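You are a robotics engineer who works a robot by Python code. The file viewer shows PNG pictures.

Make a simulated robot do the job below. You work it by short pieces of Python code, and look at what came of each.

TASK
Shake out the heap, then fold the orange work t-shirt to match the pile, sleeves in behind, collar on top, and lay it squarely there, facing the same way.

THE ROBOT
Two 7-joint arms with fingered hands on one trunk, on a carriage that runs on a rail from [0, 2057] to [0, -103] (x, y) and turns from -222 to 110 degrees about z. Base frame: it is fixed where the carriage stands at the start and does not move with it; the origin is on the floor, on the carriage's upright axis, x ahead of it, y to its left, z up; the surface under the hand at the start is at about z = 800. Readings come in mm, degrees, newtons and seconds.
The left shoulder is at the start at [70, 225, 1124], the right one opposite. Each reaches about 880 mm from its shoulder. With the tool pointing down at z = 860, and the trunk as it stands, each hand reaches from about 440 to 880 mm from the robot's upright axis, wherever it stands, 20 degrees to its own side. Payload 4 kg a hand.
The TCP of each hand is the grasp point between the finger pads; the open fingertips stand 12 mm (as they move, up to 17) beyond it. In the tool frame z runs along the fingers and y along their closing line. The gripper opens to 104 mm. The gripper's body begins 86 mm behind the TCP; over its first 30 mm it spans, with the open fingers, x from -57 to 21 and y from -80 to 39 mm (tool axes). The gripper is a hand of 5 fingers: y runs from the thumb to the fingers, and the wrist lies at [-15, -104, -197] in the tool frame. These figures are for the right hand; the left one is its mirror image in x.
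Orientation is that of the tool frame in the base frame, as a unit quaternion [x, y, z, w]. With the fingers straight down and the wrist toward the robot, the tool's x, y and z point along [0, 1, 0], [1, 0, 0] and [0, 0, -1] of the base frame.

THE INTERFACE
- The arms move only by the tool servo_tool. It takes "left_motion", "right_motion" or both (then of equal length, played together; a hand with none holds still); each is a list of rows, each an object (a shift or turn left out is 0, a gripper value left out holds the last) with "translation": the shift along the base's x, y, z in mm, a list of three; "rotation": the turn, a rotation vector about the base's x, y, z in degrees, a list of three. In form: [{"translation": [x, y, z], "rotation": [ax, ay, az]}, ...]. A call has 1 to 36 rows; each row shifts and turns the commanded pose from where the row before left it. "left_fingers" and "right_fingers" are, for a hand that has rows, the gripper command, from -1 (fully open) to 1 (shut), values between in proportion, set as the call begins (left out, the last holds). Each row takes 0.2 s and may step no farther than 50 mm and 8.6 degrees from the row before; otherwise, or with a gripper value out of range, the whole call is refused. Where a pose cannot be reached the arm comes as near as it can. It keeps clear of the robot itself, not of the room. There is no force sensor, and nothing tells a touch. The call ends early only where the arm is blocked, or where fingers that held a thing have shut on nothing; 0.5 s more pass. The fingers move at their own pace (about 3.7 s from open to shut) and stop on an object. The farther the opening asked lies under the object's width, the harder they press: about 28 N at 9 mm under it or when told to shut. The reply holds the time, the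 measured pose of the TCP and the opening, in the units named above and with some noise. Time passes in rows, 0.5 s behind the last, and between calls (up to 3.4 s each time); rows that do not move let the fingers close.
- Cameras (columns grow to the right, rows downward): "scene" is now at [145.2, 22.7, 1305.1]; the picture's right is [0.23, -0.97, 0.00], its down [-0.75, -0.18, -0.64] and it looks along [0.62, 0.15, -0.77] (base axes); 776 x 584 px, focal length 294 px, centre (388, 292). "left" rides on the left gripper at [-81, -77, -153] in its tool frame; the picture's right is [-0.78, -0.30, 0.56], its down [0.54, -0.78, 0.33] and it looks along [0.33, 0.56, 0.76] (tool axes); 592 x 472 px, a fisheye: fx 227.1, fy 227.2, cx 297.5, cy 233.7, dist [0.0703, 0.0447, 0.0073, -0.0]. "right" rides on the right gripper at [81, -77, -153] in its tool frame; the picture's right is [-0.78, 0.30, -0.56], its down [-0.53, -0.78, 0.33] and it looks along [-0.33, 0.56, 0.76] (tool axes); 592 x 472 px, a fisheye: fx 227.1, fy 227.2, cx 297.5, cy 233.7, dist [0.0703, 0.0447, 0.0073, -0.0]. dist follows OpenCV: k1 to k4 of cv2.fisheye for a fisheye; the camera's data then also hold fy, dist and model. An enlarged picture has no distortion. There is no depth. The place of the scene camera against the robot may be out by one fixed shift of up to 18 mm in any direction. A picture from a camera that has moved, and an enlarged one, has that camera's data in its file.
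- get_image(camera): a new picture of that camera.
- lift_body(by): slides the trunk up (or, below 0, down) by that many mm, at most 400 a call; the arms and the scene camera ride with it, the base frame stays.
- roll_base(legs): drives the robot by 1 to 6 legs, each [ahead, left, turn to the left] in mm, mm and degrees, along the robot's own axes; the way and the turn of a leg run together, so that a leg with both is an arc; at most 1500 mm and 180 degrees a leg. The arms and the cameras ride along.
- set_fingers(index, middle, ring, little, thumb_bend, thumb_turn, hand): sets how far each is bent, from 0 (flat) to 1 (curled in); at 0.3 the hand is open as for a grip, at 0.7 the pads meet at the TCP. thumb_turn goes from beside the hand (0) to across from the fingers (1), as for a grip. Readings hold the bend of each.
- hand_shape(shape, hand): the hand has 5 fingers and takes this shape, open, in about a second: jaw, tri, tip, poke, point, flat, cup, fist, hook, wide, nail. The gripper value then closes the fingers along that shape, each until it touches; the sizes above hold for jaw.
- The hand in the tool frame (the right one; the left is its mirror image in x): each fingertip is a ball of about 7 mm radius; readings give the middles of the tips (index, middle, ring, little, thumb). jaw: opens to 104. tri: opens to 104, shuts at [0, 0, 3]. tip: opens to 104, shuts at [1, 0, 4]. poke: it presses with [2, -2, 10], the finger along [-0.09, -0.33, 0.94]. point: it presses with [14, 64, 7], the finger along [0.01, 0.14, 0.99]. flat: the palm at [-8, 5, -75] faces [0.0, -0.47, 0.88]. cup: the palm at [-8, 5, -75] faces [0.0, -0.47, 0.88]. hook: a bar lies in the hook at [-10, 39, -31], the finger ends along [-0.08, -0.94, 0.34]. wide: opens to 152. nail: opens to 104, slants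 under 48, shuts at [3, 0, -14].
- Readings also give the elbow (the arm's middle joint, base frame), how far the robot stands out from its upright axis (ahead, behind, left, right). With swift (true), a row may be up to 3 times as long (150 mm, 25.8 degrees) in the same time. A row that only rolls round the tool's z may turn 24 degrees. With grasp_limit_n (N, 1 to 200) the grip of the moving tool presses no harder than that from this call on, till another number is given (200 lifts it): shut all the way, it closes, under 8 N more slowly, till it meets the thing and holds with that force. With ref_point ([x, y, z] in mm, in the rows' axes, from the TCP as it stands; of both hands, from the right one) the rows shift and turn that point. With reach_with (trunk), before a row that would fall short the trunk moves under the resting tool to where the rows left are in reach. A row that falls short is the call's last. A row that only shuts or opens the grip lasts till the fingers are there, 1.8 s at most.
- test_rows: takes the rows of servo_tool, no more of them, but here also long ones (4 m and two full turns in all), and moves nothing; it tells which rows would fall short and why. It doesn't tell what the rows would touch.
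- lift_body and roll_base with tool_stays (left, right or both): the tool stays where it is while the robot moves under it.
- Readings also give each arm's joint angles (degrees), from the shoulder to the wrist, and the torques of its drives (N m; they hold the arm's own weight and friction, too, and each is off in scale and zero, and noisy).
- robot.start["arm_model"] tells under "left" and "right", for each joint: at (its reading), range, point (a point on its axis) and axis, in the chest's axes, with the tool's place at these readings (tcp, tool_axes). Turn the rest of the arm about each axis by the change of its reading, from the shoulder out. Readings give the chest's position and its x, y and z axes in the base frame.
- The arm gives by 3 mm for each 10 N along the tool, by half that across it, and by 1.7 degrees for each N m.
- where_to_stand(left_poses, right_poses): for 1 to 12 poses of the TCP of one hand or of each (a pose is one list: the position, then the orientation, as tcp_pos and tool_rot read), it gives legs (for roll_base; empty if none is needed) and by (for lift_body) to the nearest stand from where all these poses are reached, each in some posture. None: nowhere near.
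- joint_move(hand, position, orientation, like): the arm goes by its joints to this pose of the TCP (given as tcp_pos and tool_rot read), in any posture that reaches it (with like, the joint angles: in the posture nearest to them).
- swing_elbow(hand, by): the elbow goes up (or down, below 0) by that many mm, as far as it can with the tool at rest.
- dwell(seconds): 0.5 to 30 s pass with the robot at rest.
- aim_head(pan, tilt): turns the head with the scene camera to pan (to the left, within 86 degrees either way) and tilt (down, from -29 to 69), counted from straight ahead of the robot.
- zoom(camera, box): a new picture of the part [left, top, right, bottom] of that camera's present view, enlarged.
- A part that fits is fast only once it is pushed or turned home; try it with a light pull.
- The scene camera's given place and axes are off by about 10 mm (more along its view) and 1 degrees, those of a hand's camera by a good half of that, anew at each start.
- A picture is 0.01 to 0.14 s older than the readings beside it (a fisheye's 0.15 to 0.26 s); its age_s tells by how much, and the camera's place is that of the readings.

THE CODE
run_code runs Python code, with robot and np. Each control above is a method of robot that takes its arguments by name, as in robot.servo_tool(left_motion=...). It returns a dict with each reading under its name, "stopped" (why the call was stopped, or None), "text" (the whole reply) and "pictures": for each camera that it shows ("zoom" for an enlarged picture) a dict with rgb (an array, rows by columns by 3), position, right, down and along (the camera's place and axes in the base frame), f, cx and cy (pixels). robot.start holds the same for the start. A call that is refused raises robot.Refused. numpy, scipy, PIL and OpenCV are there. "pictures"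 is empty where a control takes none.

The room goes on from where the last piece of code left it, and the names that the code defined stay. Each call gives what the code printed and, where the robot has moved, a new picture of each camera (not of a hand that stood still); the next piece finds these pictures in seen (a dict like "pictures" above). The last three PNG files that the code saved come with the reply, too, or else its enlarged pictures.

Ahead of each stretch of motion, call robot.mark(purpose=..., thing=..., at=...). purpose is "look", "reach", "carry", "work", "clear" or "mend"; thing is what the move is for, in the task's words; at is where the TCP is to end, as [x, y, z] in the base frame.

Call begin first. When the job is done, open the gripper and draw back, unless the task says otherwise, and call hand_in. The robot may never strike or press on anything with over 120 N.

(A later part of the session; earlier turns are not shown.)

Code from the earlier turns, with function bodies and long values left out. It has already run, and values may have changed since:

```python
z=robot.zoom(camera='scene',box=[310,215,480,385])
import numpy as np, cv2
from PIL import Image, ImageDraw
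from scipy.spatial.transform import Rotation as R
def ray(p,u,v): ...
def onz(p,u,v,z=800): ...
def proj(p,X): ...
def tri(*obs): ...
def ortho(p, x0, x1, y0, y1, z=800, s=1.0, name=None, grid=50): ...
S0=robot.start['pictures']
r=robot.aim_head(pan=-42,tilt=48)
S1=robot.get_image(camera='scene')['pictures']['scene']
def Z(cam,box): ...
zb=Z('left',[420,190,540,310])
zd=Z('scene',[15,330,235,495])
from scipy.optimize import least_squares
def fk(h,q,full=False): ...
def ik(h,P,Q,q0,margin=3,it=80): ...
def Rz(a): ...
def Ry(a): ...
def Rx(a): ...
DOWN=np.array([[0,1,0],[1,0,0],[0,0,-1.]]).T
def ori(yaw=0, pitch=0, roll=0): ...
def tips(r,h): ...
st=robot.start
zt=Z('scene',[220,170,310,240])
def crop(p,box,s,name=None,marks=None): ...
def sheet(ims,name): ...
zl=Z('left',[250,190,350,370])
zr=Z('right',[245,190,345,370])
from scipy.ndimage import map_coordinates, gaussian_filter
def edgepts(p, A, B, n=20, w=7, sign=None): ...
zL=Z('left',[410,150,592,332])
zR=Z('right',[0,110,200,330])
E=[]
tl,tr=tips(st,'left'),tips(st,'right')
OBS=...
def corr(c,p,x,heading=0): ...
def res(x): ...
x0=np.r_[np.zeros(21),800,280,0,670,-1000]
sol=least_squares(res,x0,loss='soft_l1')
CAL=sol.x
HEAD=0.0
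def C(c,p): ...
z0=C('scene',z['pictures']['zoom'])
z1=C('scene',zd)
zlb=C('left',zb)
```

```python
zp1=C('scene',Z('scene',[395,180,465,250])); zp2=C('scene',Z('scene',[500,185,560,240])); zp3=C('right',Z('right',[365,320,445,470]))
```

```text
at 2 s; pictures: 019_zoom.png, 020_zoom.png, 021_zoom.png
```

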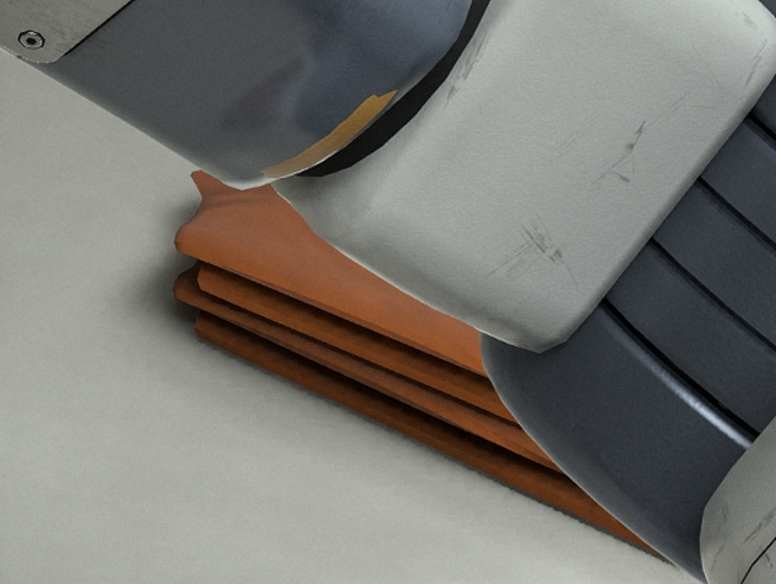

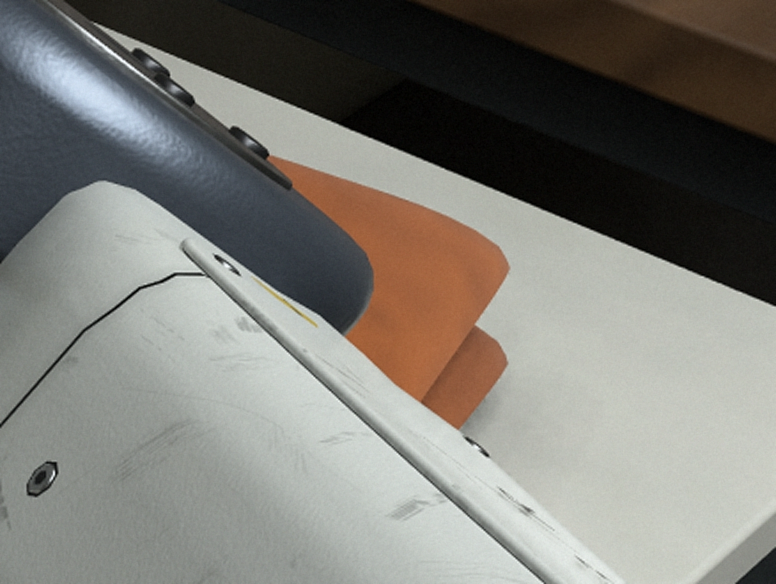

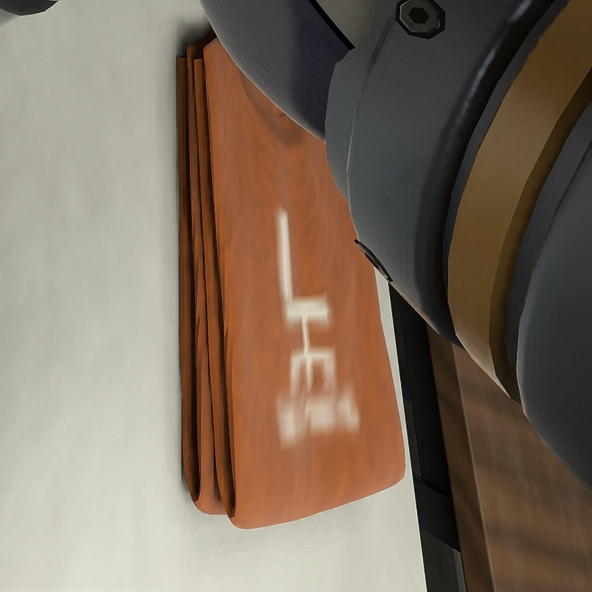

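```python
print('bottom hem corner',tri((zp1,195,335),(zp3,178,58)),onz(zp1,195,335,798),onz(zp3,178,58,798))
print('top shoulder',tri((zp1,175,242),(zp3,204,46)))
print('near right top',tri((zp2,509,268),(zp3,404,477)))
for zz in (830,845):
    print(zz,[onz(zp3,*uv,zz)[:2].round(0).tolist() for uv in [(204,46),(238,527),(404,477),(378,280),(290,120)]],[onz(zp1,*uv,zz)[:2].round(0).tolist() for uv in [(175,242),(193,172)]],onz(zp2,509,268,zz))
ortho(zp3,300,780,-1050,-560,z=840,s=1.6,name='a.png')
```

```text
bottom hem corner (array([ 657.5, -644.1,  800.5]), [0.3, 0.3]) [ 660.5 -647.5  798. ] [ 658.3 -647.   798. ]
top shoulder (array([ 670.8, -644.3,  831.1]), [1.5, 1.5])
near right top (array([ 398.2, -966.7,  825.3]), [2.6, 2.6])
830 [[670.0, -643.0], [360.0, -704.0], [400.0, -962.0], [540.0, -954.0], [647.0, -796.0]] [[674.0, -648.0], [704.0, -688.0]] [ 393.8 -952.5  830. ]
845 [[664.0, -622.0], [366.0, -680.0], [404.0, -927.0], [538.0, -919.0], [641.0, -768.0]] [[657.0, -630.0], [686.0, -668.0]] [ 385.6 -924.5  845. ]
at 2 s; pictures: a.png
```

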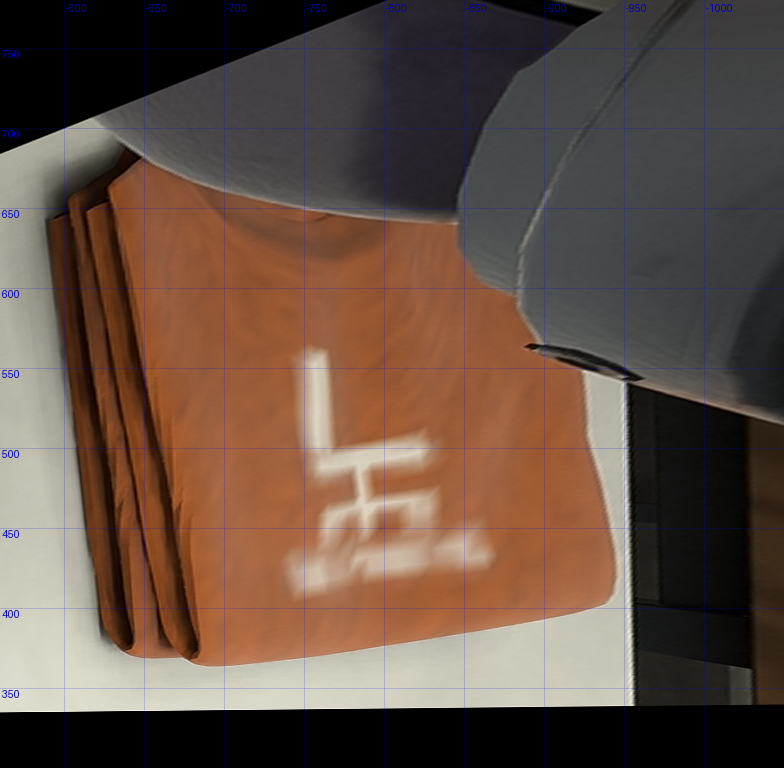

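```python
from scipy.spatial.transform import Slerp
from scipy.interpolate import PchipInterpolator, CubicSpline
LAST=r
def upd(r):
    global LAST
    if 'left_tcp_pos' in r: LAST=r
    return r
def pose(h): return np.array(LAST[h+'_tcp_pos'],float),R.from_quat(LAST[h+'_tool_rot']).as_matrix()
def brief(r=None):
    r=r or LAST
    print('t',r['t'],'stopped',r['stopped'],'base',r['robot x, y, heading'],'chest z',r['chest position'][2])
    for h in('left','right'):
        Q=R.from_quat(r[h+'_tool_rot']).as_matrix()
        print(' ',h,r[h+'_tcp_pos'],'z',np.round(Q[:,2],2).tolist(),'y',np.round(Q[:,1],2).tolist(),'w',r[h+'_grip_width'],'q',r[h+'_joint angles'],'elb',r[h+'_elbow'])
    extra=[l for l in r['text'].split('\n') if l.split(':')[0] not in r]
    if extra: print('  |',' '.join(extra))
def sample(wps,ts,n,ease=True):
    # wps: list of (P,Q) at parameter ts in 0..1
    P=np.array([w[0] for w in wps],float); rots=R.from_matrix([w[1] for w in wps])
    u=np.linspace(0,1,n+1)
    if ease: u=0.5*u+0.5*(3*u**2-2*u**3)
    f=PchipInterpolator(ts,P); s=Slerp(ts,rots)
    return f(u),s(np.clip(u,0,1))
def torows(P,Q):
    return [{'translation':(P[i+1]-P[i]).round(2).tolist(),'rotation':np.degrees((Q[i+1]*Q[i].inv()).as_rotvec()).round(3).tolist()} for i in range(len(P)-1)]
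def plan(left=None,right=None,v=40,w=7.5,ease=True,nmin=1,start=None):
    W={}
    for h,l in(('left',left),('right',right)):
        if l is not None:
            cur=[(start or {}).get(h) or pose(h)]
            for p,q in l: cur.append((np.array(p,float) if p is not None else cur[-1][0],q if q is not None else cur[-1][1]))
            W[h]=cur
    k=len(next(iter(W.values()))); seg=np.zeros(k-1)
    for h,c in W.items():
        for i in range(k-1):
            seg[i]=max(seg[i],np.linalg.norm(c[i+1][0]-c[i][0])/v,np.degrees(R.from_matrix(c[i+1][1]@c[i][1].T).magnitude())/w,1e-3)
    ts=np.r_[0,np.cumsum(seg)]/seg.sum(); ts[-1]=1; n=max(nmin,int(np.ceil(seg.sum())))
    while True:
        out={h+'_motion':torows(*sample(c,ts,n,ease)) for h,c in W.items()}
        if all(np.linalg.norm(x['translation'])<=min(49.5,v*1.25) and np.linalg.norm(x['rotation'])<=8.5 for m in out.values() for x in m): return out
        n+=1
def G(w): return float(np.clip(1-2*w/104,-1,1))
def run(pl,lf=None,rf=None,quiet=False,**kw):
    n=len(next(iter(pl.values()))); k=int(np.ceil(n/36)); step=int(np.ceil(n/k))
    for i in range(0,n,step):
        a={m:v[i:i+step] for m,v in pl.items()}
        if i==0:
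            if lf is not None:a['left_fingers']=lf
            if rf is not None:a['right_fingers']=rf
        r=upd(robot.servo_tool(**a,**kw))
        if r['stopped']: break
    if not quiet: brief(r)
    return r
def test(pl,**kw):
    n=len(next(iter(pl.values())))
    if n>36:
        k=int(np.ceil(n/36)); q={}
        for m,v in pl.items():
            q[m]=[]
            for i in range(0,n,k):
                t=np.sum([x['translation'] for x in v[i:i+k]],0); rr=R.identity()
                for x in v[i:i+k]: rr=R.from_rotvec(np.radians(x['rotation']))*rr
                q[m].append({'translation':t.tolist(),'rotation':np.degrees(rr.as_rotvec()).tolist()})
        pl=q
    print(n,'rows:',robot.test_rows(**pl,**kw)['text'])
def hold(n,*hs): return {h+'_motion':[{'translation':[0,0,0]}]*n for h in hs}
Qg=ori(-25,0)
pl=plan(left=[([440,70,985],Qg),([428,42,930],Qg),([428,42,830],Qg)])
test(pl)
```

```text
12 rows: every row is in reach
left fingertips at the last pose, as now bent (base frame): [[478.0, 12.0, 827.0], [486.0, 27.0, 826.0], [494.0, 42.0, 830.0], [498.0, 57.0, 849.0], [374.0, 67.0, 828.0]]
at 2 s; pictures: scene
```

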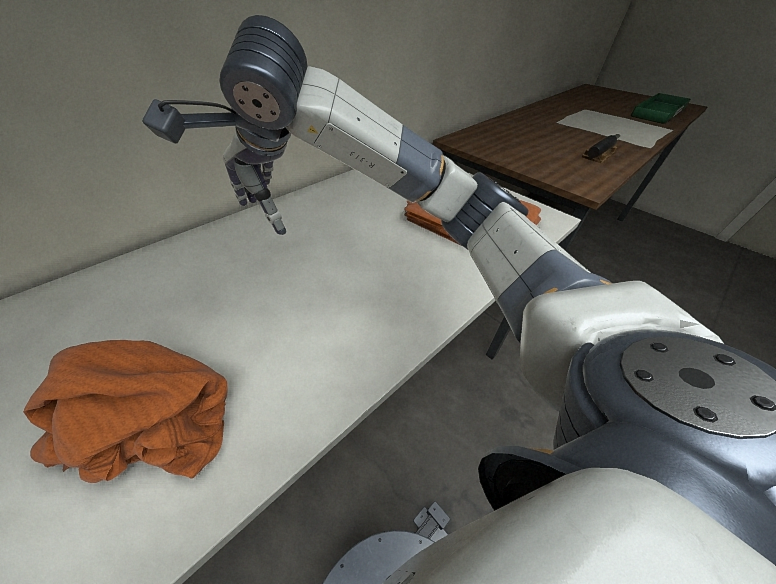

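```python
robot.mark(purpose='reach',thing='orange work t-shirt (shoulder in the heap)',at=[425,40,925])
run(plan(left=[([440,80,985],Qg),([425,40,925],Qg)]),lf=G(56))
upd(robot.aim_head(pan=0,tilt=52))
```

```text
t 3.9 stopped None base [1.9, 2.0, -0.3] chest z 1123.7
  left [424.8, 39.5, 925.2] z [0.0, 0.0, -1.0] y [0.91, -0.42, 0.0] w 54.8 q [63.0, 32.4, -63.1, 134.0, 46.2, -97.3, 59.8] elb [338.0, 392.0, 997.0]
  right [587.3, -213.2, 1034.7] z [-0.0, -0.0, -1.0] y [1.0, 0.0, -0.0] w 103.6 q [72.4, 42.5, -46.7, 106.5, -125.7, 99.7, -134.3] elb [322.0, -444.0, 1058.0]
at 5 s; pictures: scene, left
```

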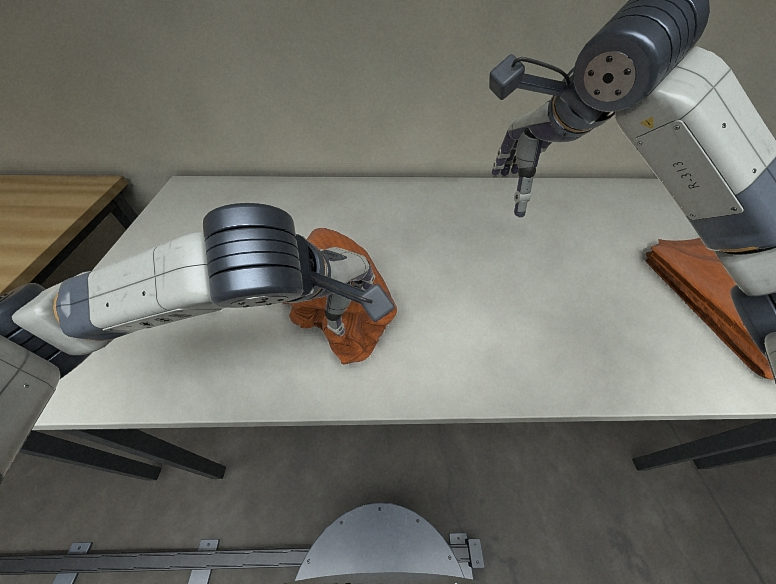

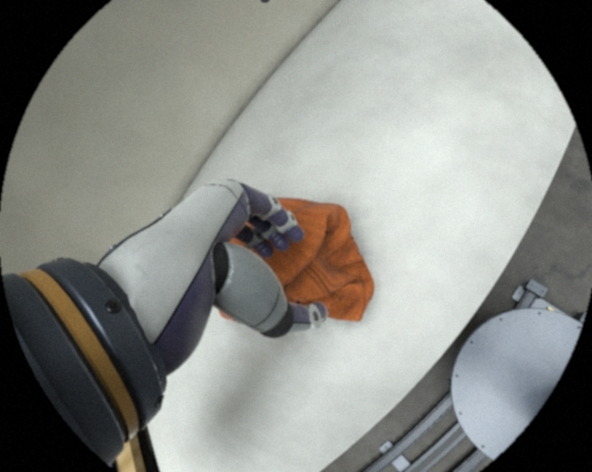

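```python
zw=C('left',Z('left',[265,195,395,335]))
for zz in (830,845):
    print(zz,proj(zw,onz(z1,572,412,zz)),proj(zw,onz(z1,620,310,zz)),proj(zw,onz(z1,722,335,zz)))
```

```text
830 [279.2 396.5] [269.3 263.5] [425.5 264.1]
845 [287.7 400.5] [276.9 262.5] [440.4 262.9]
at 5 s; pictures: 027_zoom.png
```

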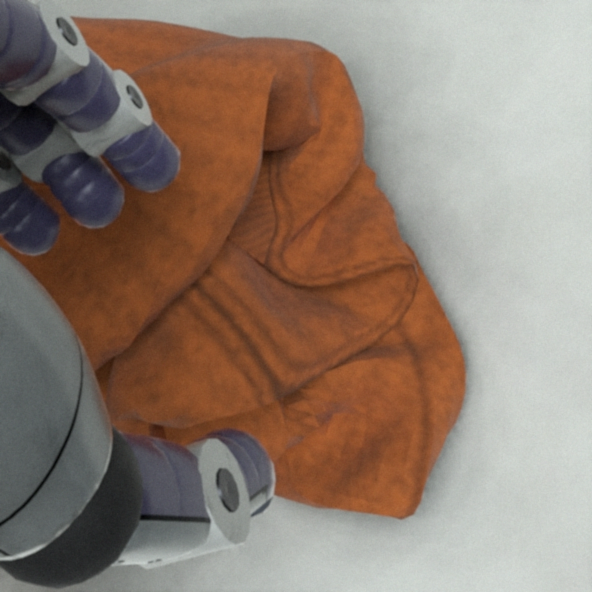

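```python
print(tri((zw,283,397),(z1,572,412),(z0,393,452)),tri((zw,415,262),(z1,722,335)),tri((zw,412,516),(z1,623,525)))
robot.mark(purpose='reach',thing='orange work t-shirt (shoulder in the heap)',at=[426,38,824])
run(plan(left=[([426,38,824],Qg)],v=28),quiet=True)
r=run(hold(1,'left'),lf=1)
print(r['left_fingertips'],r['left_bend'])
```

```text
(array([425.3,  53.6, 848.9]), [2.4, 0.7, 2.7]) (array([433.5,   3.8, 818.5]), [0.4, 0.4]) (array([393.7,  64. , 806.3]), [0.9, 0.9])
t 10.2 stopped None base [1.9, 2.0, -0.3] chest z 1123.6
  left [426.0, 37.6, 823.5] z [-0.0, 0.0, -1.0] y [0.91, -0.42, -0.0] w 0.0 q [52.3, 35.3, -72.6, 130.1, 30.8, -85.3, 58.8] elb [302.0, 406.0, 952.0]
  right [587.2, -213.2, 1034.6] z [-0.0, -0.0, -1.0] y [1.0, 0.0, -0.0] w 103.6 q [72.4, 42.5, -46.7, 106.5, -125.7, 99.7, -134.3] elb [322.0, -444.0, 1058.0]
[[-7.3, 0.3, 2.9], [11.3, 0.2, 3.7], [27.1, -0.5, 0.3], [42.5, 1.5, -11.9], [2.8, -0.1, 1.8]] [0.71, 0.72, 0.72, 0.72, 0.7, 1.0]
at 10 s; pictures: scene, left
```

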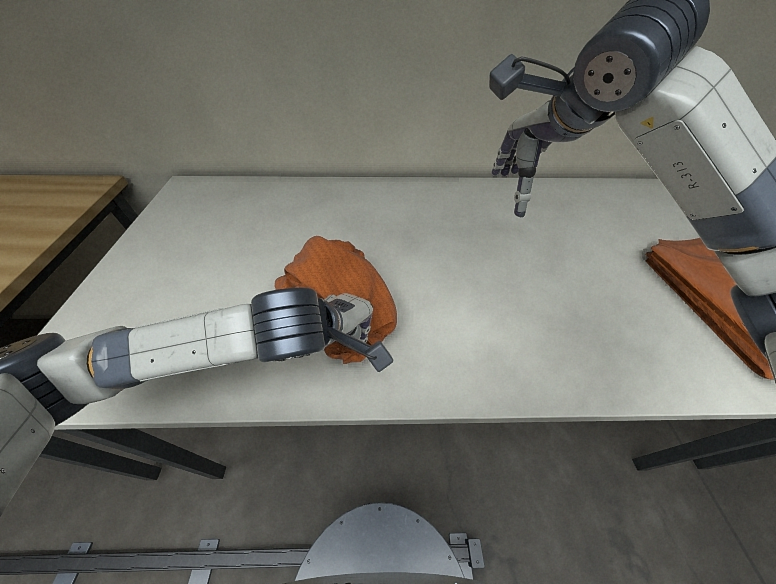

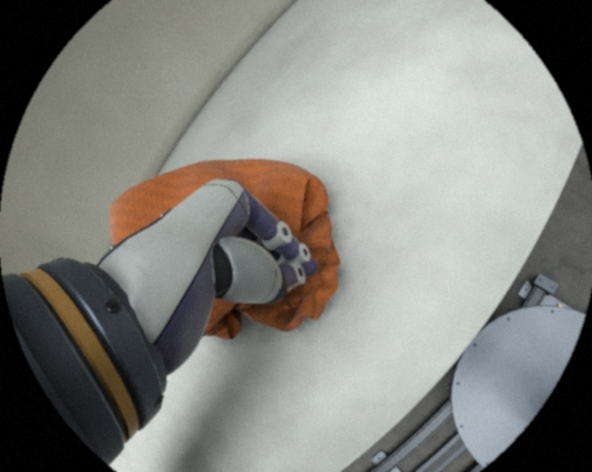

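```python
a=Z('left',[245,205,365,345]); b=Z('scene',[265,225,415,380])
```

```text
at 10 s; pictures: 031_zoom.png, 032_zoom.png
```

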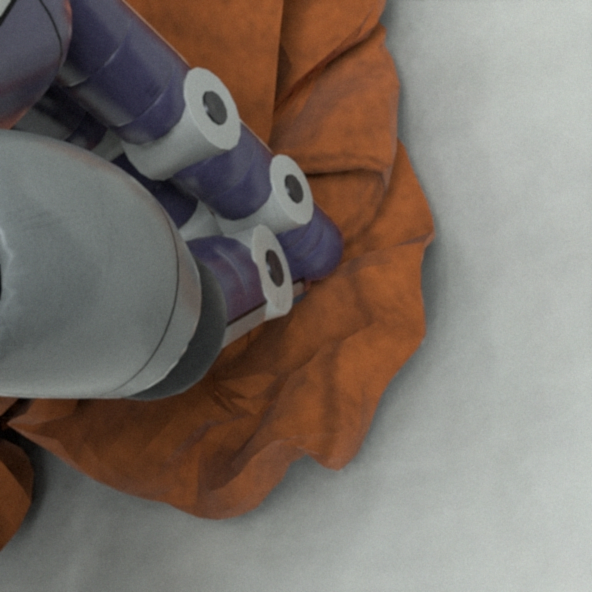

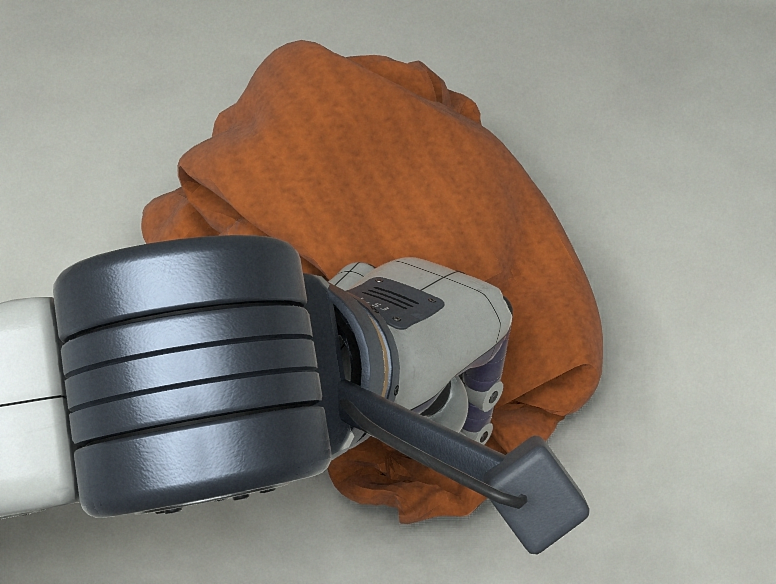

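```python
robot.mark(purpose='work',thing='orange work t-shirt (lift out of the heap)',at=[430,38,915])
r=run(plan(left=[([430,38,915],Qg)],v=22))
print(r['left_fingertips'],r['left_bend'])
a=Z('left',[235,195,385,345])
```

```text
t 11.7 stopped None base [1.9, 2.0, -0.3] chest z 1123.6
  left [430.4, 39.0, 915.6] z [-0.0, 0.0, -1.0] y [0.91, -0.42, -0.0] w 0.0 q [61.7, 32.5, -63.4, 132.7, 45.0, -95.9, 58.5] elb [335.0, 393.0, 991.0]
  right [587.3, -213.2, 1034.6] z [-0.0, -0.0, -1.0] y [1.0, 0.0, -0.0] w 103.6 q [72.4, 42.5, -46.7, 106.5, -125.7, 99.7, -134.3] elb [322.0, -444.0, 1058.0]
[[-7.8, 5.5, 4.7], [11.8, 3.4, 5.0], [27.0, 4.1, -0.4], [43.1, 5.3, -12.1], [0.7, -3.3, 1.2]] [0.69, 0.71, 0.71, 0.71, 0.7, 1.0]
at 12 s; pictures: scene, left, 034_zoom.png
```

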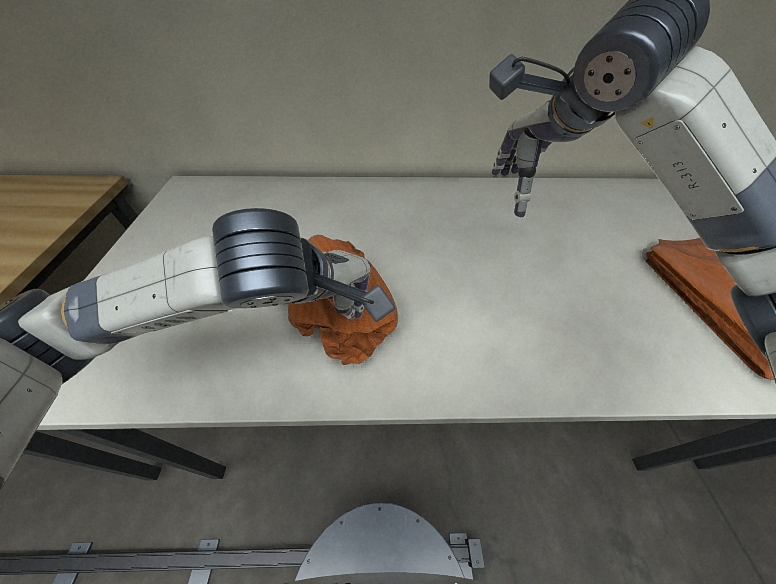

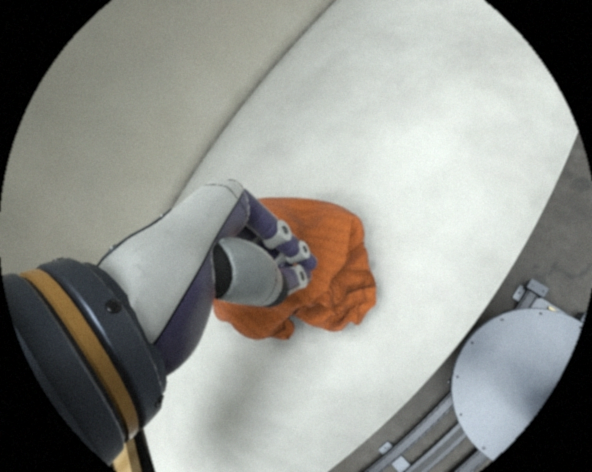

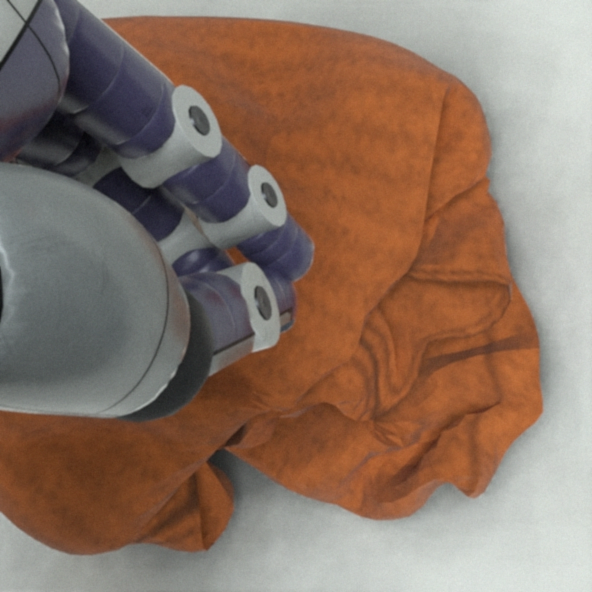

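```python
zw=C('left',a['pictures']['zoom'] if 'pictures' in a else a)
zs=C('scene',Z('scene',[300,305,400,375]))
sheet([ortho(zw,370,530,-40,140,z=820,s=4,grid=20),ortho(zs,370,530,-40,140,z=820,s=4,grid=20)],'a.png')
```

```text
at 14 s; pictures: a.png
```

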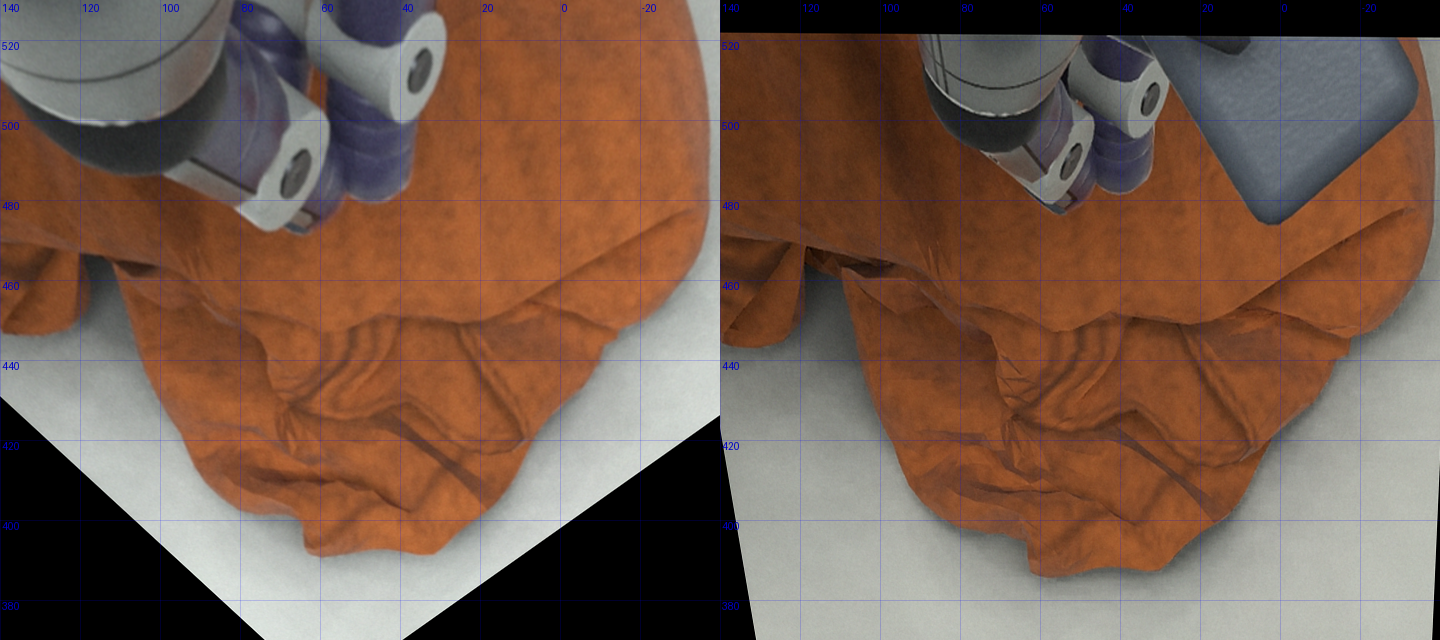

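```python
Qg=ori(-10,0)
robot.mark(purpose='mend',thing='orange work t-shirt (shoulder, second pinch)',at=[419,42,812])
pl=plan(left=[([419,42,860],Qg),([419,42,822],Qg)],v=14)
r=run(pl,lf=G(44)); print(r['left_joint torques'],tips(r,'left'))
r=run(plan(left=[([419,42,812],Qg)],v=6)); print(r['left_joint torques'],tips(r,'left'))
a=Z('left',[235,195,385,345])
```

```text
t 15.9 stopped None base [1.9, 2.0, -0.3] chest z 1123.6
  left [418.6, 41.4, 822.9] z [0.01, -0.0, -1.0] y [0.98, -0.18, 0.01] w 45.5 q [51.4, 31.5, -74.6, 131.6, 23.6, -97.3, 73.5] elb [308.0, 386.0, 941.0]
  right [586.8, -213.1, 1035.0] z [-0.0, -0.0, -1.0] y [1.0, 0.0, -0.0] w 103.6 q [72.4, 42.5, -46.6, 106.5, -125.7, 99.7, -134.3] elb [322.0, -444.0, 1058.0]
[10.12, 1.2, 3.81, 2.94, -0.27, 0.03, 0.24] [[445.7  30.8 819.3]
 [449.1  47.1 818.4]
 [453.1  63.7 823.3]
 [457.4  78.6 834.8]
 [388.4  46.3 820.7]]
t 16.9 stopped None base [1.9, 2.0, -0.3] chest z 1123.7
  left [420.2, 41.6, 819.1] z [0.02, 0.0, -1.0] y [0.99, -0.17, 0.02] w 44.4 q [51.0, 31.4, -75.2, 131.2, 22.1, -97.2, 73.6] elb [307.0, 385.0, 939.0]
  right [586.0, -213.6, 1035.1] z [0.0, 0.0, -1.0] y [1.0, 0.0, 0.0] w 103.6 q [72.4, 42.5, -46.7, 106.5, -125.7, 99.7, -134.3] elb [322.0, -444.0, 1058.0]
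[6.03, 2.73, 0.09, 0.38, 1.14, -0.66, 0.26] [[446.5  31.  815.1]
 [449.8  48.1 816.4]
 [453.6  62.8 820.4]
 [458.6  79.  831.7]
 [390.4  47.1 816.4]]
at 17 s; pictures: scene, left, 039_zoom.png
```

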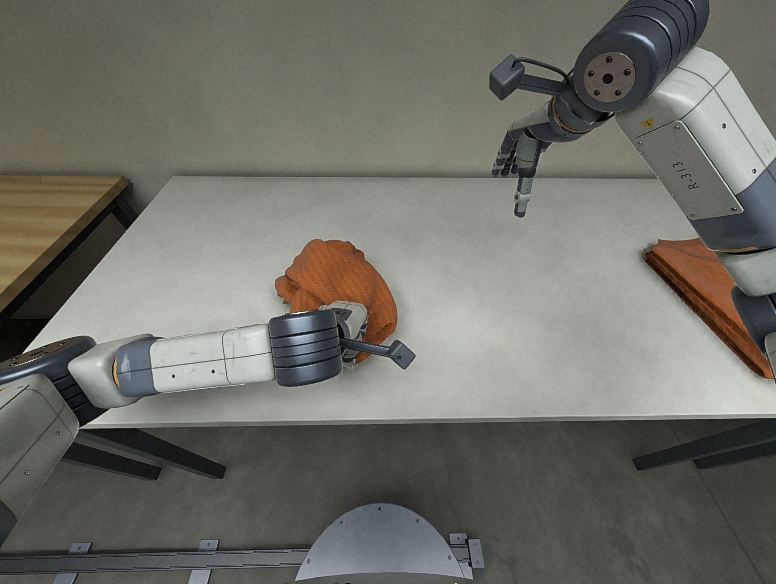

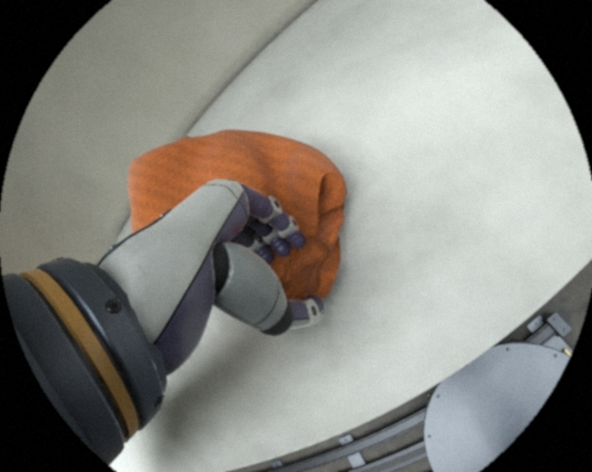

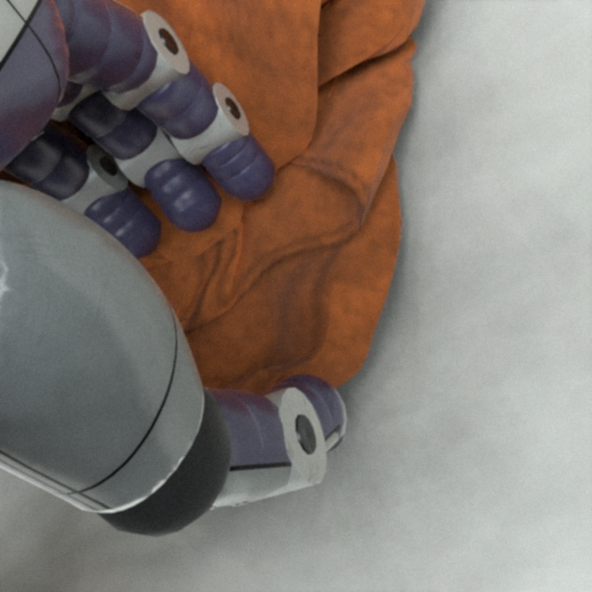

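```python
r=run({'left_motion':[{'translation':[0,0,1]}]*2+[{'translation':[0,0,0]}]*7},lf=1); print(r['left_joint torques'],r['left_fingertips'])
a=Z('left',[235,195,385,345])
```

```text
t 19.4 stopped None base [1.9, 2.0, -0.3] chest z 1123.5
  left [420.3, 41.3, 817.8] z [0.01, 0.0, -1.0] y [0.99, -0.17, 0.01] w 5.5 q [51.0, 31.2, -75.0, 131.0, 22.5, -97.2, 73.6] elb [307.1, 385.0, 938.0]
  right [586.9, -213.4, 1034.8] z [-0.0, -0.0, -1.0] y [1.0, 0.0, -0.0] w 103.6 q [72.4, 42.5, -46.6, 106.5, -125.7, 99.7, -134.3] elb [322.0, -444.0, 1058.0]
[7.84, 2.56, 2.04, 1.73, 0.61, -0.23, 0.12] [[-6.8, -5.5, 1.7], [11.3, 21.0, 1.1], [26.4, 6.2, 0.2], [41.8, 10.6, -11.8], [4.0, 9.8, -5.5]]
at 20 s; pictures: scene, left, 042_zoom.png
```

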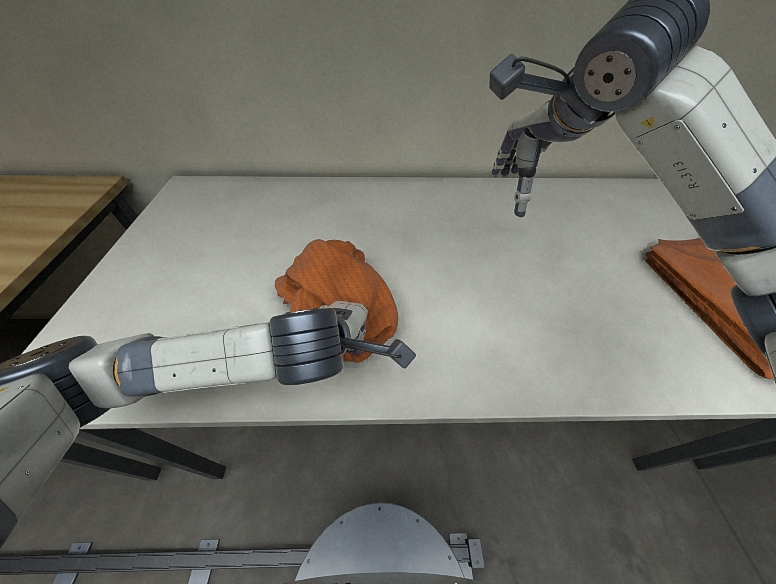

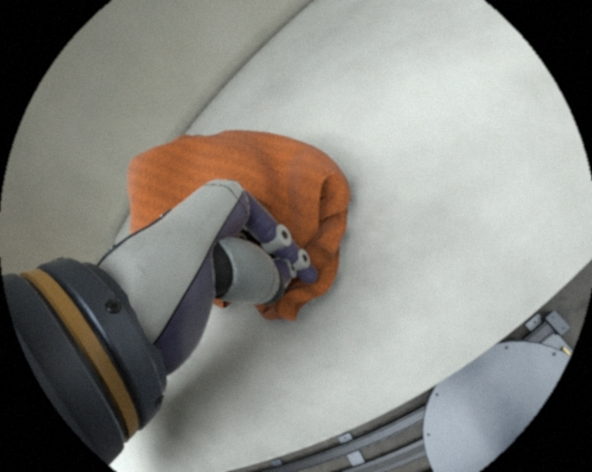

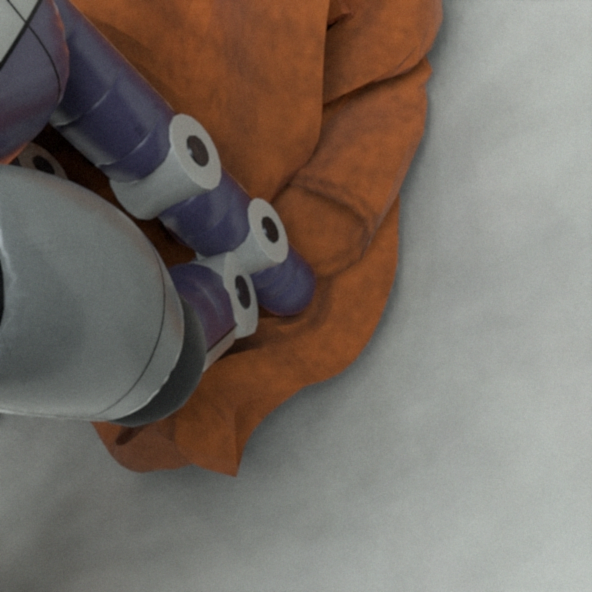

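```python
robot.mark(purpose='work',thing='orange work t-shirt (lift out of the heap)',at=[425,42,910])
r=run(plan(left=[([425,42,910],Qg)],v=20))
print(r['left_fingertips'],r['left_bend'])
a=Z('left',[235,195,385,345])
```

```text
t 21.4 stopped None base [1.9, 2.0, -0.3] chest z 1124.3
  left [423.6, 43.0, 904.6] z [-0.01, -0.0, -1.0] y [0.99, -0.17, -0.01] w 4.1 q [61.7, 29.2, -67.3, 133.9, 38.6, -105.9, 74.5] elb [343.0, 375.0, 986.0]
  right [587.3, -213.1, 1034.8] z [-0.0, -0.0, -1.0] y [1.0, 0.0, -0.0] w 103.6 q [72.4, 42.5, -46.7, 106.5, -125.8, 99.7, -134.3] elb [322.0, -444.0, 1058.0]
[[-5.9, -4.8, -0.1], [11.4, 19.5, 3.1], [27.1, 6.8, 1.2], [41.5, 7.7, -11.7], [5.0, 10.4, -4.7]] [0.73, 0.61, 0.7, 0.7, 0.75, 1.0]
at 21 s; pictures: scene, left, 045_zoom.png
```

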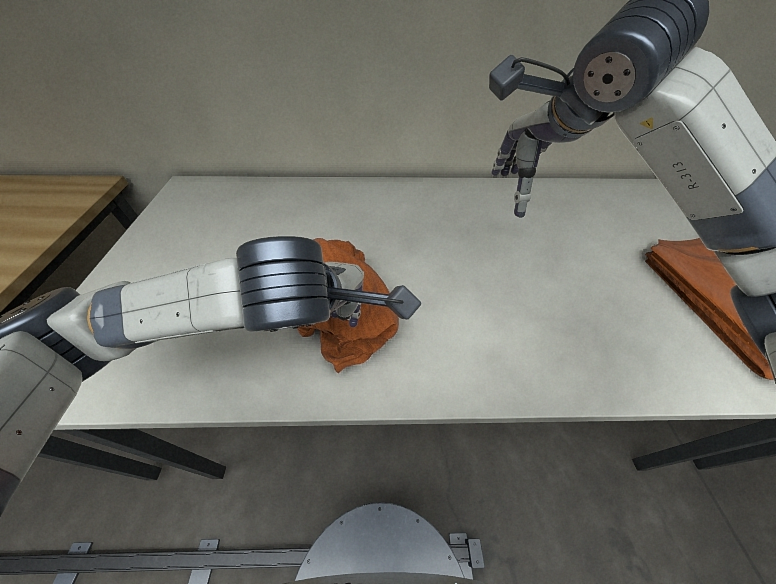

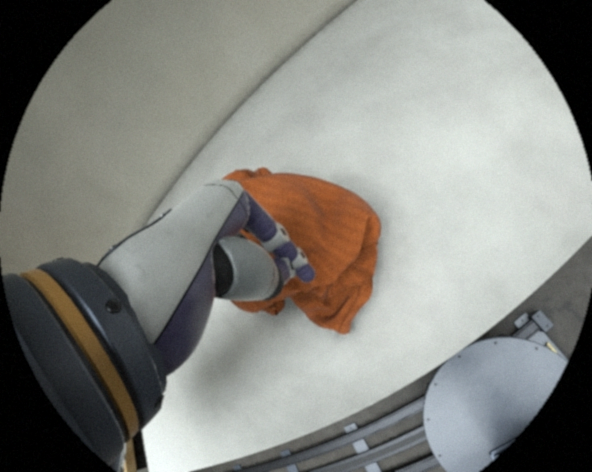

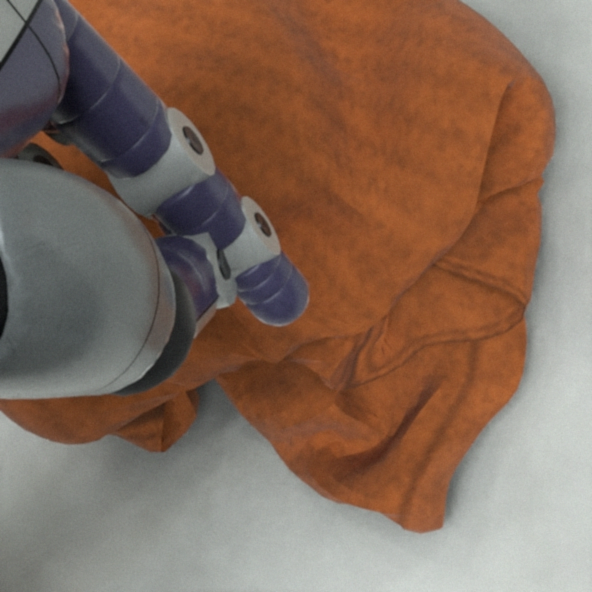

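```python
CMD={'left':(np.array([423.6,43.0,904.6]),Qg),'right':(np.array([587.3,-213.2,1034.6]),R.from_quat(st['right_tool_rot']).as_matrix())}
def pose(h): return CMD[h][0].copy(),CMD[h][1].copy()
def meas(h): return np.array(LAST[h+'_tcp_pos'],float),R.from_quat(LAST[h+'_tool_rot']).as_matrix()
def sync(*hs):
    for h in hs or ('left','right'): CMD[h]=meas(h)
def run(pl,lf=None,rf=None,quiet=False,**kw):
    n=len(next(iter(pl.values()))); k=int(np.ceil(n/36)); step=int(np.ceil(n/k))
    for i in range(0,n,step):
        a={m:v[i:i+step] for m,v in pl.items()}
        if i==0:
            if lf is not None:a['left_fingers']=lf
            if rf is not None:a['right_fingers']=rf
        r=upd(robot.servo_tool(**a,**kw))
        if r['stopped']: sync(); break
        for m,v in pl.items():
            h=m.split('_')[0]; P,Q=CMD[h]
            for x in v[i:i+step]:
                P=P+np.array(x.get('translation',[0,0,0])); Q=R.from_rotvec(np.radians(x.get('rotation',[0,0,0]))).as_matrix()@Q
            CMD[h]=(P,Q)
    if not quiet:
        brief(r); print('  meas-cmd',{h:(meas(h)[0]-CMD[h][0]).round(1).tolist() for h in CMD})
    return r
zw=C('left',Z('left',[225,165,395,345]))
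zs=C('scene',Z('scene',[280,280,410,378]))
zr2=C('right',Z('right',[10,130,125,330]))
sheet([ortho(zw,350,550,-60,180,z=815,s=3,grid=20),ortho(zs,350,550,-60,180,z=815,s=3,grid=20)],'a.png')
Image.fromarray(zr2['rgb']).save('b.png')
```

```text
at 21 s; pictures: a.png, b.png
```

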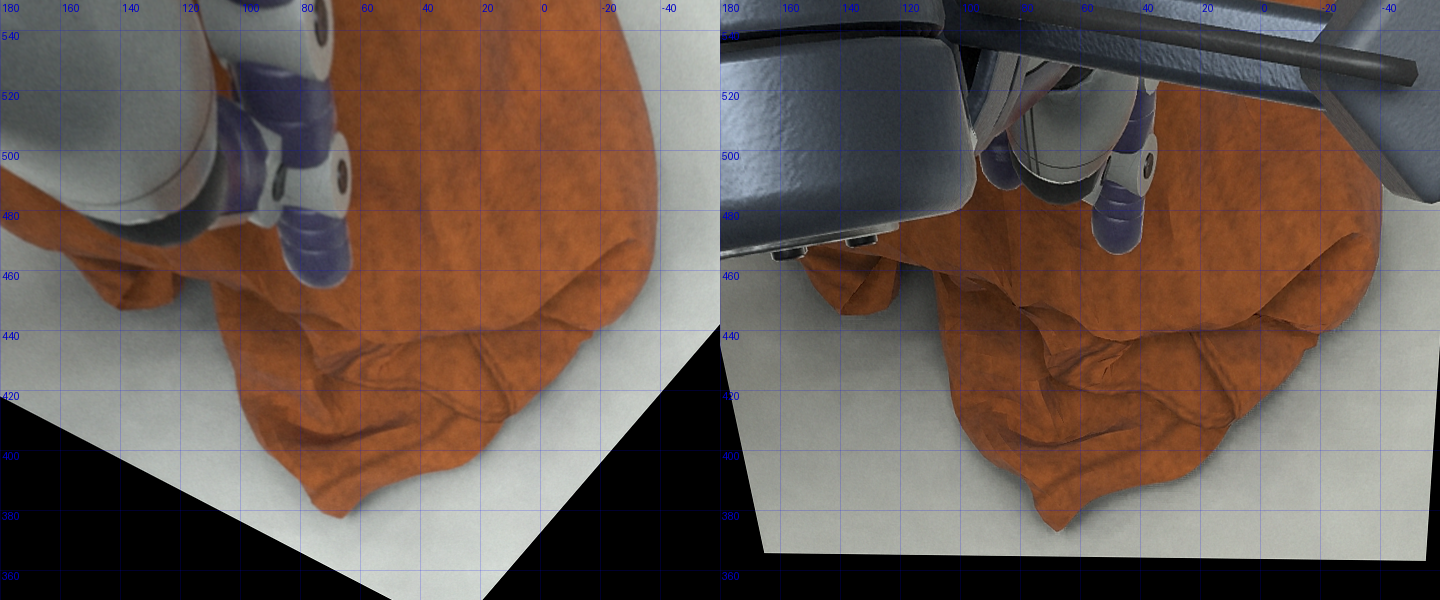

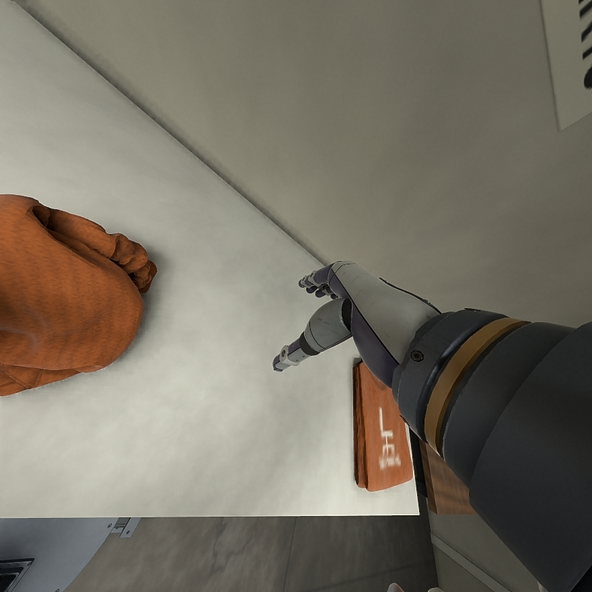

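```python
def ori2(yaw,pitch=0,roll=0):
    # roll about the closing line (tool y), in the yawed frame
    return Rz(yaw)@Ry(-pitch)@Rx(roll)@DOWN
Qg=ori2(-83,0,8)
t=np.array(st['left_fingertips'])@Qg.T; print(t)
pl=plan(left=[([415,53,865],Qg),([415,53,820],Qg)],v=18,w=7.5)
test(pl)
```

```text
[[  1.3 -58.3  -3.8]
 [ 19.4 -57.4  -2.9]
 [ 35.4 -56.2   4.7]
 [ 46.7 -52.   25.2]
 [ -6.7  58.7  -1.4]]
14 rows: every row is in reach
left fingertips at the last pose, as now bent (base frame): [[409.0, 57.0, 819.0], [429.0, 34.0, 818.0], [443.0, 49.0, 822.0], [456.0, 50.0, 837.0], [421.0, 43.0, 824.0]]
at 21 s; pictures: scene
```

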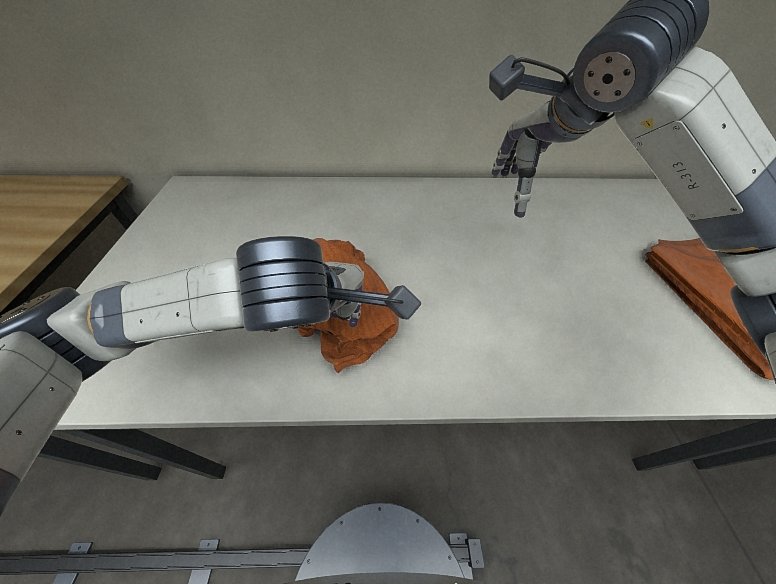

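```python
Qg=ori2(-83,3,8)
robot.mark(purpose='mend',thing='orange work t-shirt (shoulder, wider pinch)',at=[415,54,812])
r=run(plan(left=[([415,54,860],Qg),([415,54,815],Qg)],v=18),lf=G(72)); print(r['left_joint torques'],tips(r,'left'))
a=Z('left',[235,195,385,365])
```

```text
t 24.7 stopped None base [1.9, 2.0, -0.3] chest z 1124.0
  left [415.4, 53.8, 815.5] z [0.14, -0.02, -0.99] y [0.12, -0.99, 0.04] w 72.2 q [55.9, 47.5, -73.6, 124.1, 66.5, -54.4, -13.2] elb [275.0, 463.0, 992.0]
  right [587.1, -213.1, 1034.8] z [-0.0, -0.0, -1.0] y [1.0, 0.0, -0.0] w 103.6 q [72.4, 42.5, -46.7, 106.5, -125.7, 99.7, -134.3] elb [322.0, -444.0, 1058.0]
  meas-cmd {'left': [0.4, -0.2, 0.5], 'right': [-0.2, 0.1, 0.2]}
[11.35, 2.54, 6.24, 2.28, -0.18, 0.71, 0.17] [[415.   10.  812.5]
 [432.2  12.5 815. ]
 [447.3  13.5 820.9]
 [460.8  15.5 835.7]
 [411.2  97.  810.2]]
at 25 s; pictures: scene, left, 053_zoom.png
```

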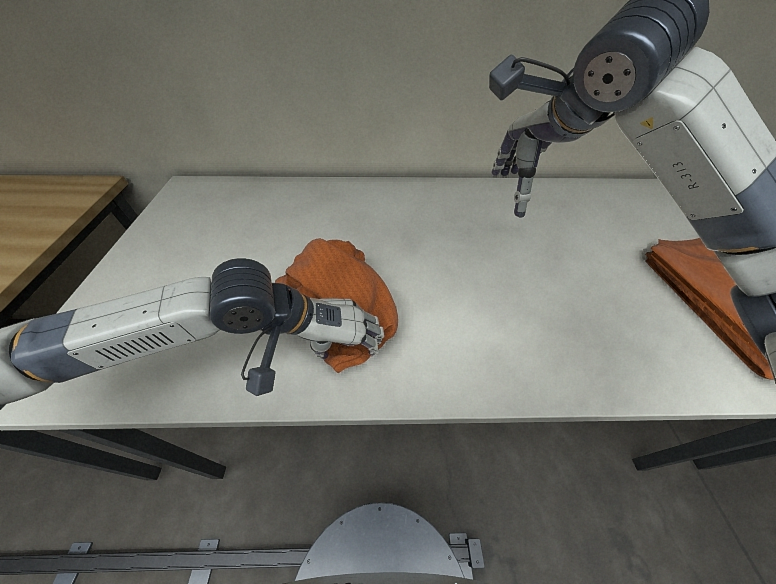

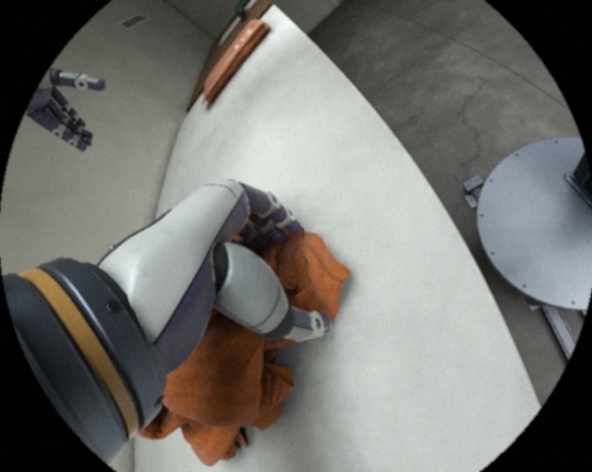

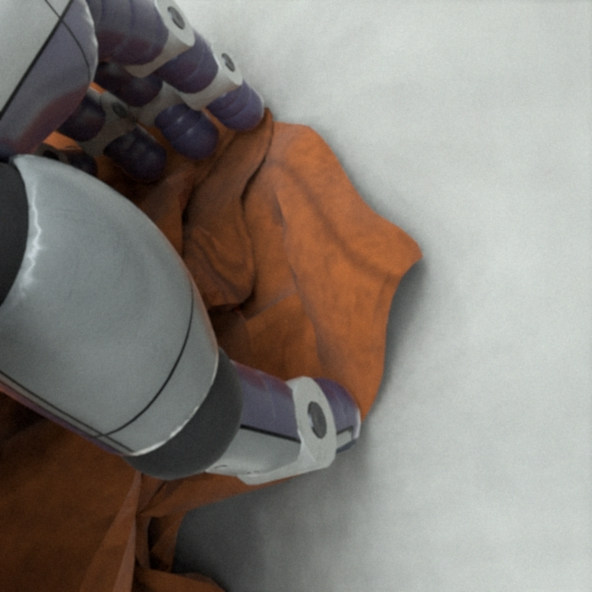

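```python
r=run({'left_motion':[{'translation':[0,0,-2]}]*2}); print(r['left_joint torques'],tips(r,'left'))
```

```text
t 25.9 stopped None base [1.9, 2.0, -0.3] chest z 1124.0
  left [415.0, 54.1, 813.9] z [0.15, -0.02, -0.99] y [0.13, -0.99, 0.04] w 71.0 q [55.6, 47.6, -73.7, 124.1, 66.2, -54.2, -13.2] elb [274.0, 463.0, 991.0]
  right [586.8, -213.3, 1034.8] z [-0.0, -0.0, -1.0] y [1.0, 0.0, -0.0] w 103.6 q [72.3, 42.6, -46.7, 106.5, -125.8, 99.7, -134.3] elb [322.0, -444.0, 1058.0]
  meas-cmd {'left': [-0.0, 0.1, 2.9], 'right': [-0.5, -0.1, 0.2]}
[10.16, 2.95, 4.24, 2.08, -0.27, -0.07, 0.22] [[414.7  10.3 810.9]
 [431.9  12.8 813.5]
 [446.9  13.9 819.4]
 [460.4  15.9 834.3]
 [411.   97.9 808.8]]
at 26 s; pictures: scene
```

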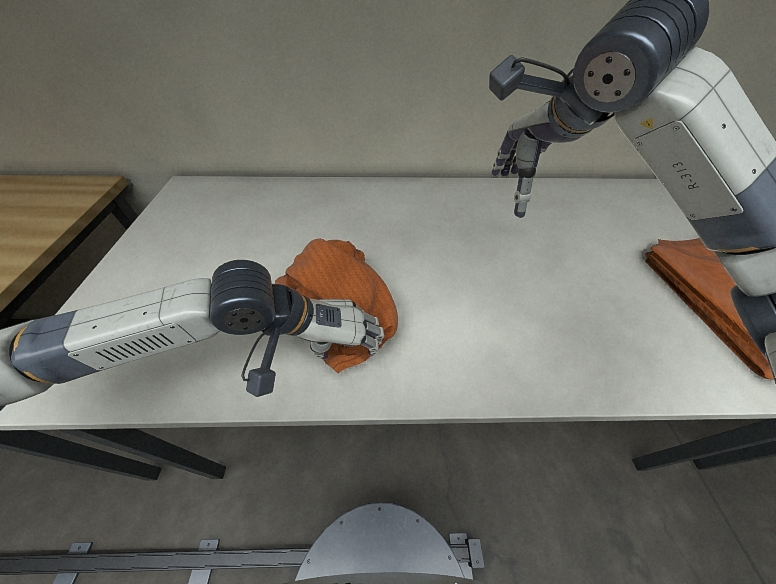

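```python
r=run(hold(4,'left'),lf=G(35)); print(r['left_joint torques'],tips(r,'left'))
a=Z('left',[235,195,385,365])
```

```text
t 28.3 stopped None base [1.9, 2.0, -0.3] chest z 1124.0
  left [414.9, 53.4, 813.6] z [0.15, -0.03, -0.99] y [0.12, -0.99, 0.04] w 20.7 q [55.5, 47.6, -73.7, 124.1, 66.2, -53.9, -13.4] elb [274.0, 463.0, 991.0]
  right [586.8, -213.3, 1034.9] z [-0.0, -0.0, -1.0] y [1.0, 0.0, -0.0] w 103.6 q [72.4, 42.5, -46.7, 106.5, -125.7, 99.7, -134.3] elb [322.0, -444.0, 1058.0]
  meas-cmd {'left': [-0.1, -0.6, 2.6], 'right': [-0.5, -0.1, 0.3]}
[10.5, 4.42, 4.3, 1.86, -0.16, -0.13, 0.22] [[410.9  39.  811.1]
 [428.3  37.6 812.7]
 [443.9  44.1 816.5]
 [456.1  44.1 832.9]
 [412.9  69.3 811.6]]
at 28 s; pictures: scene, left, 058_zoom.png
```

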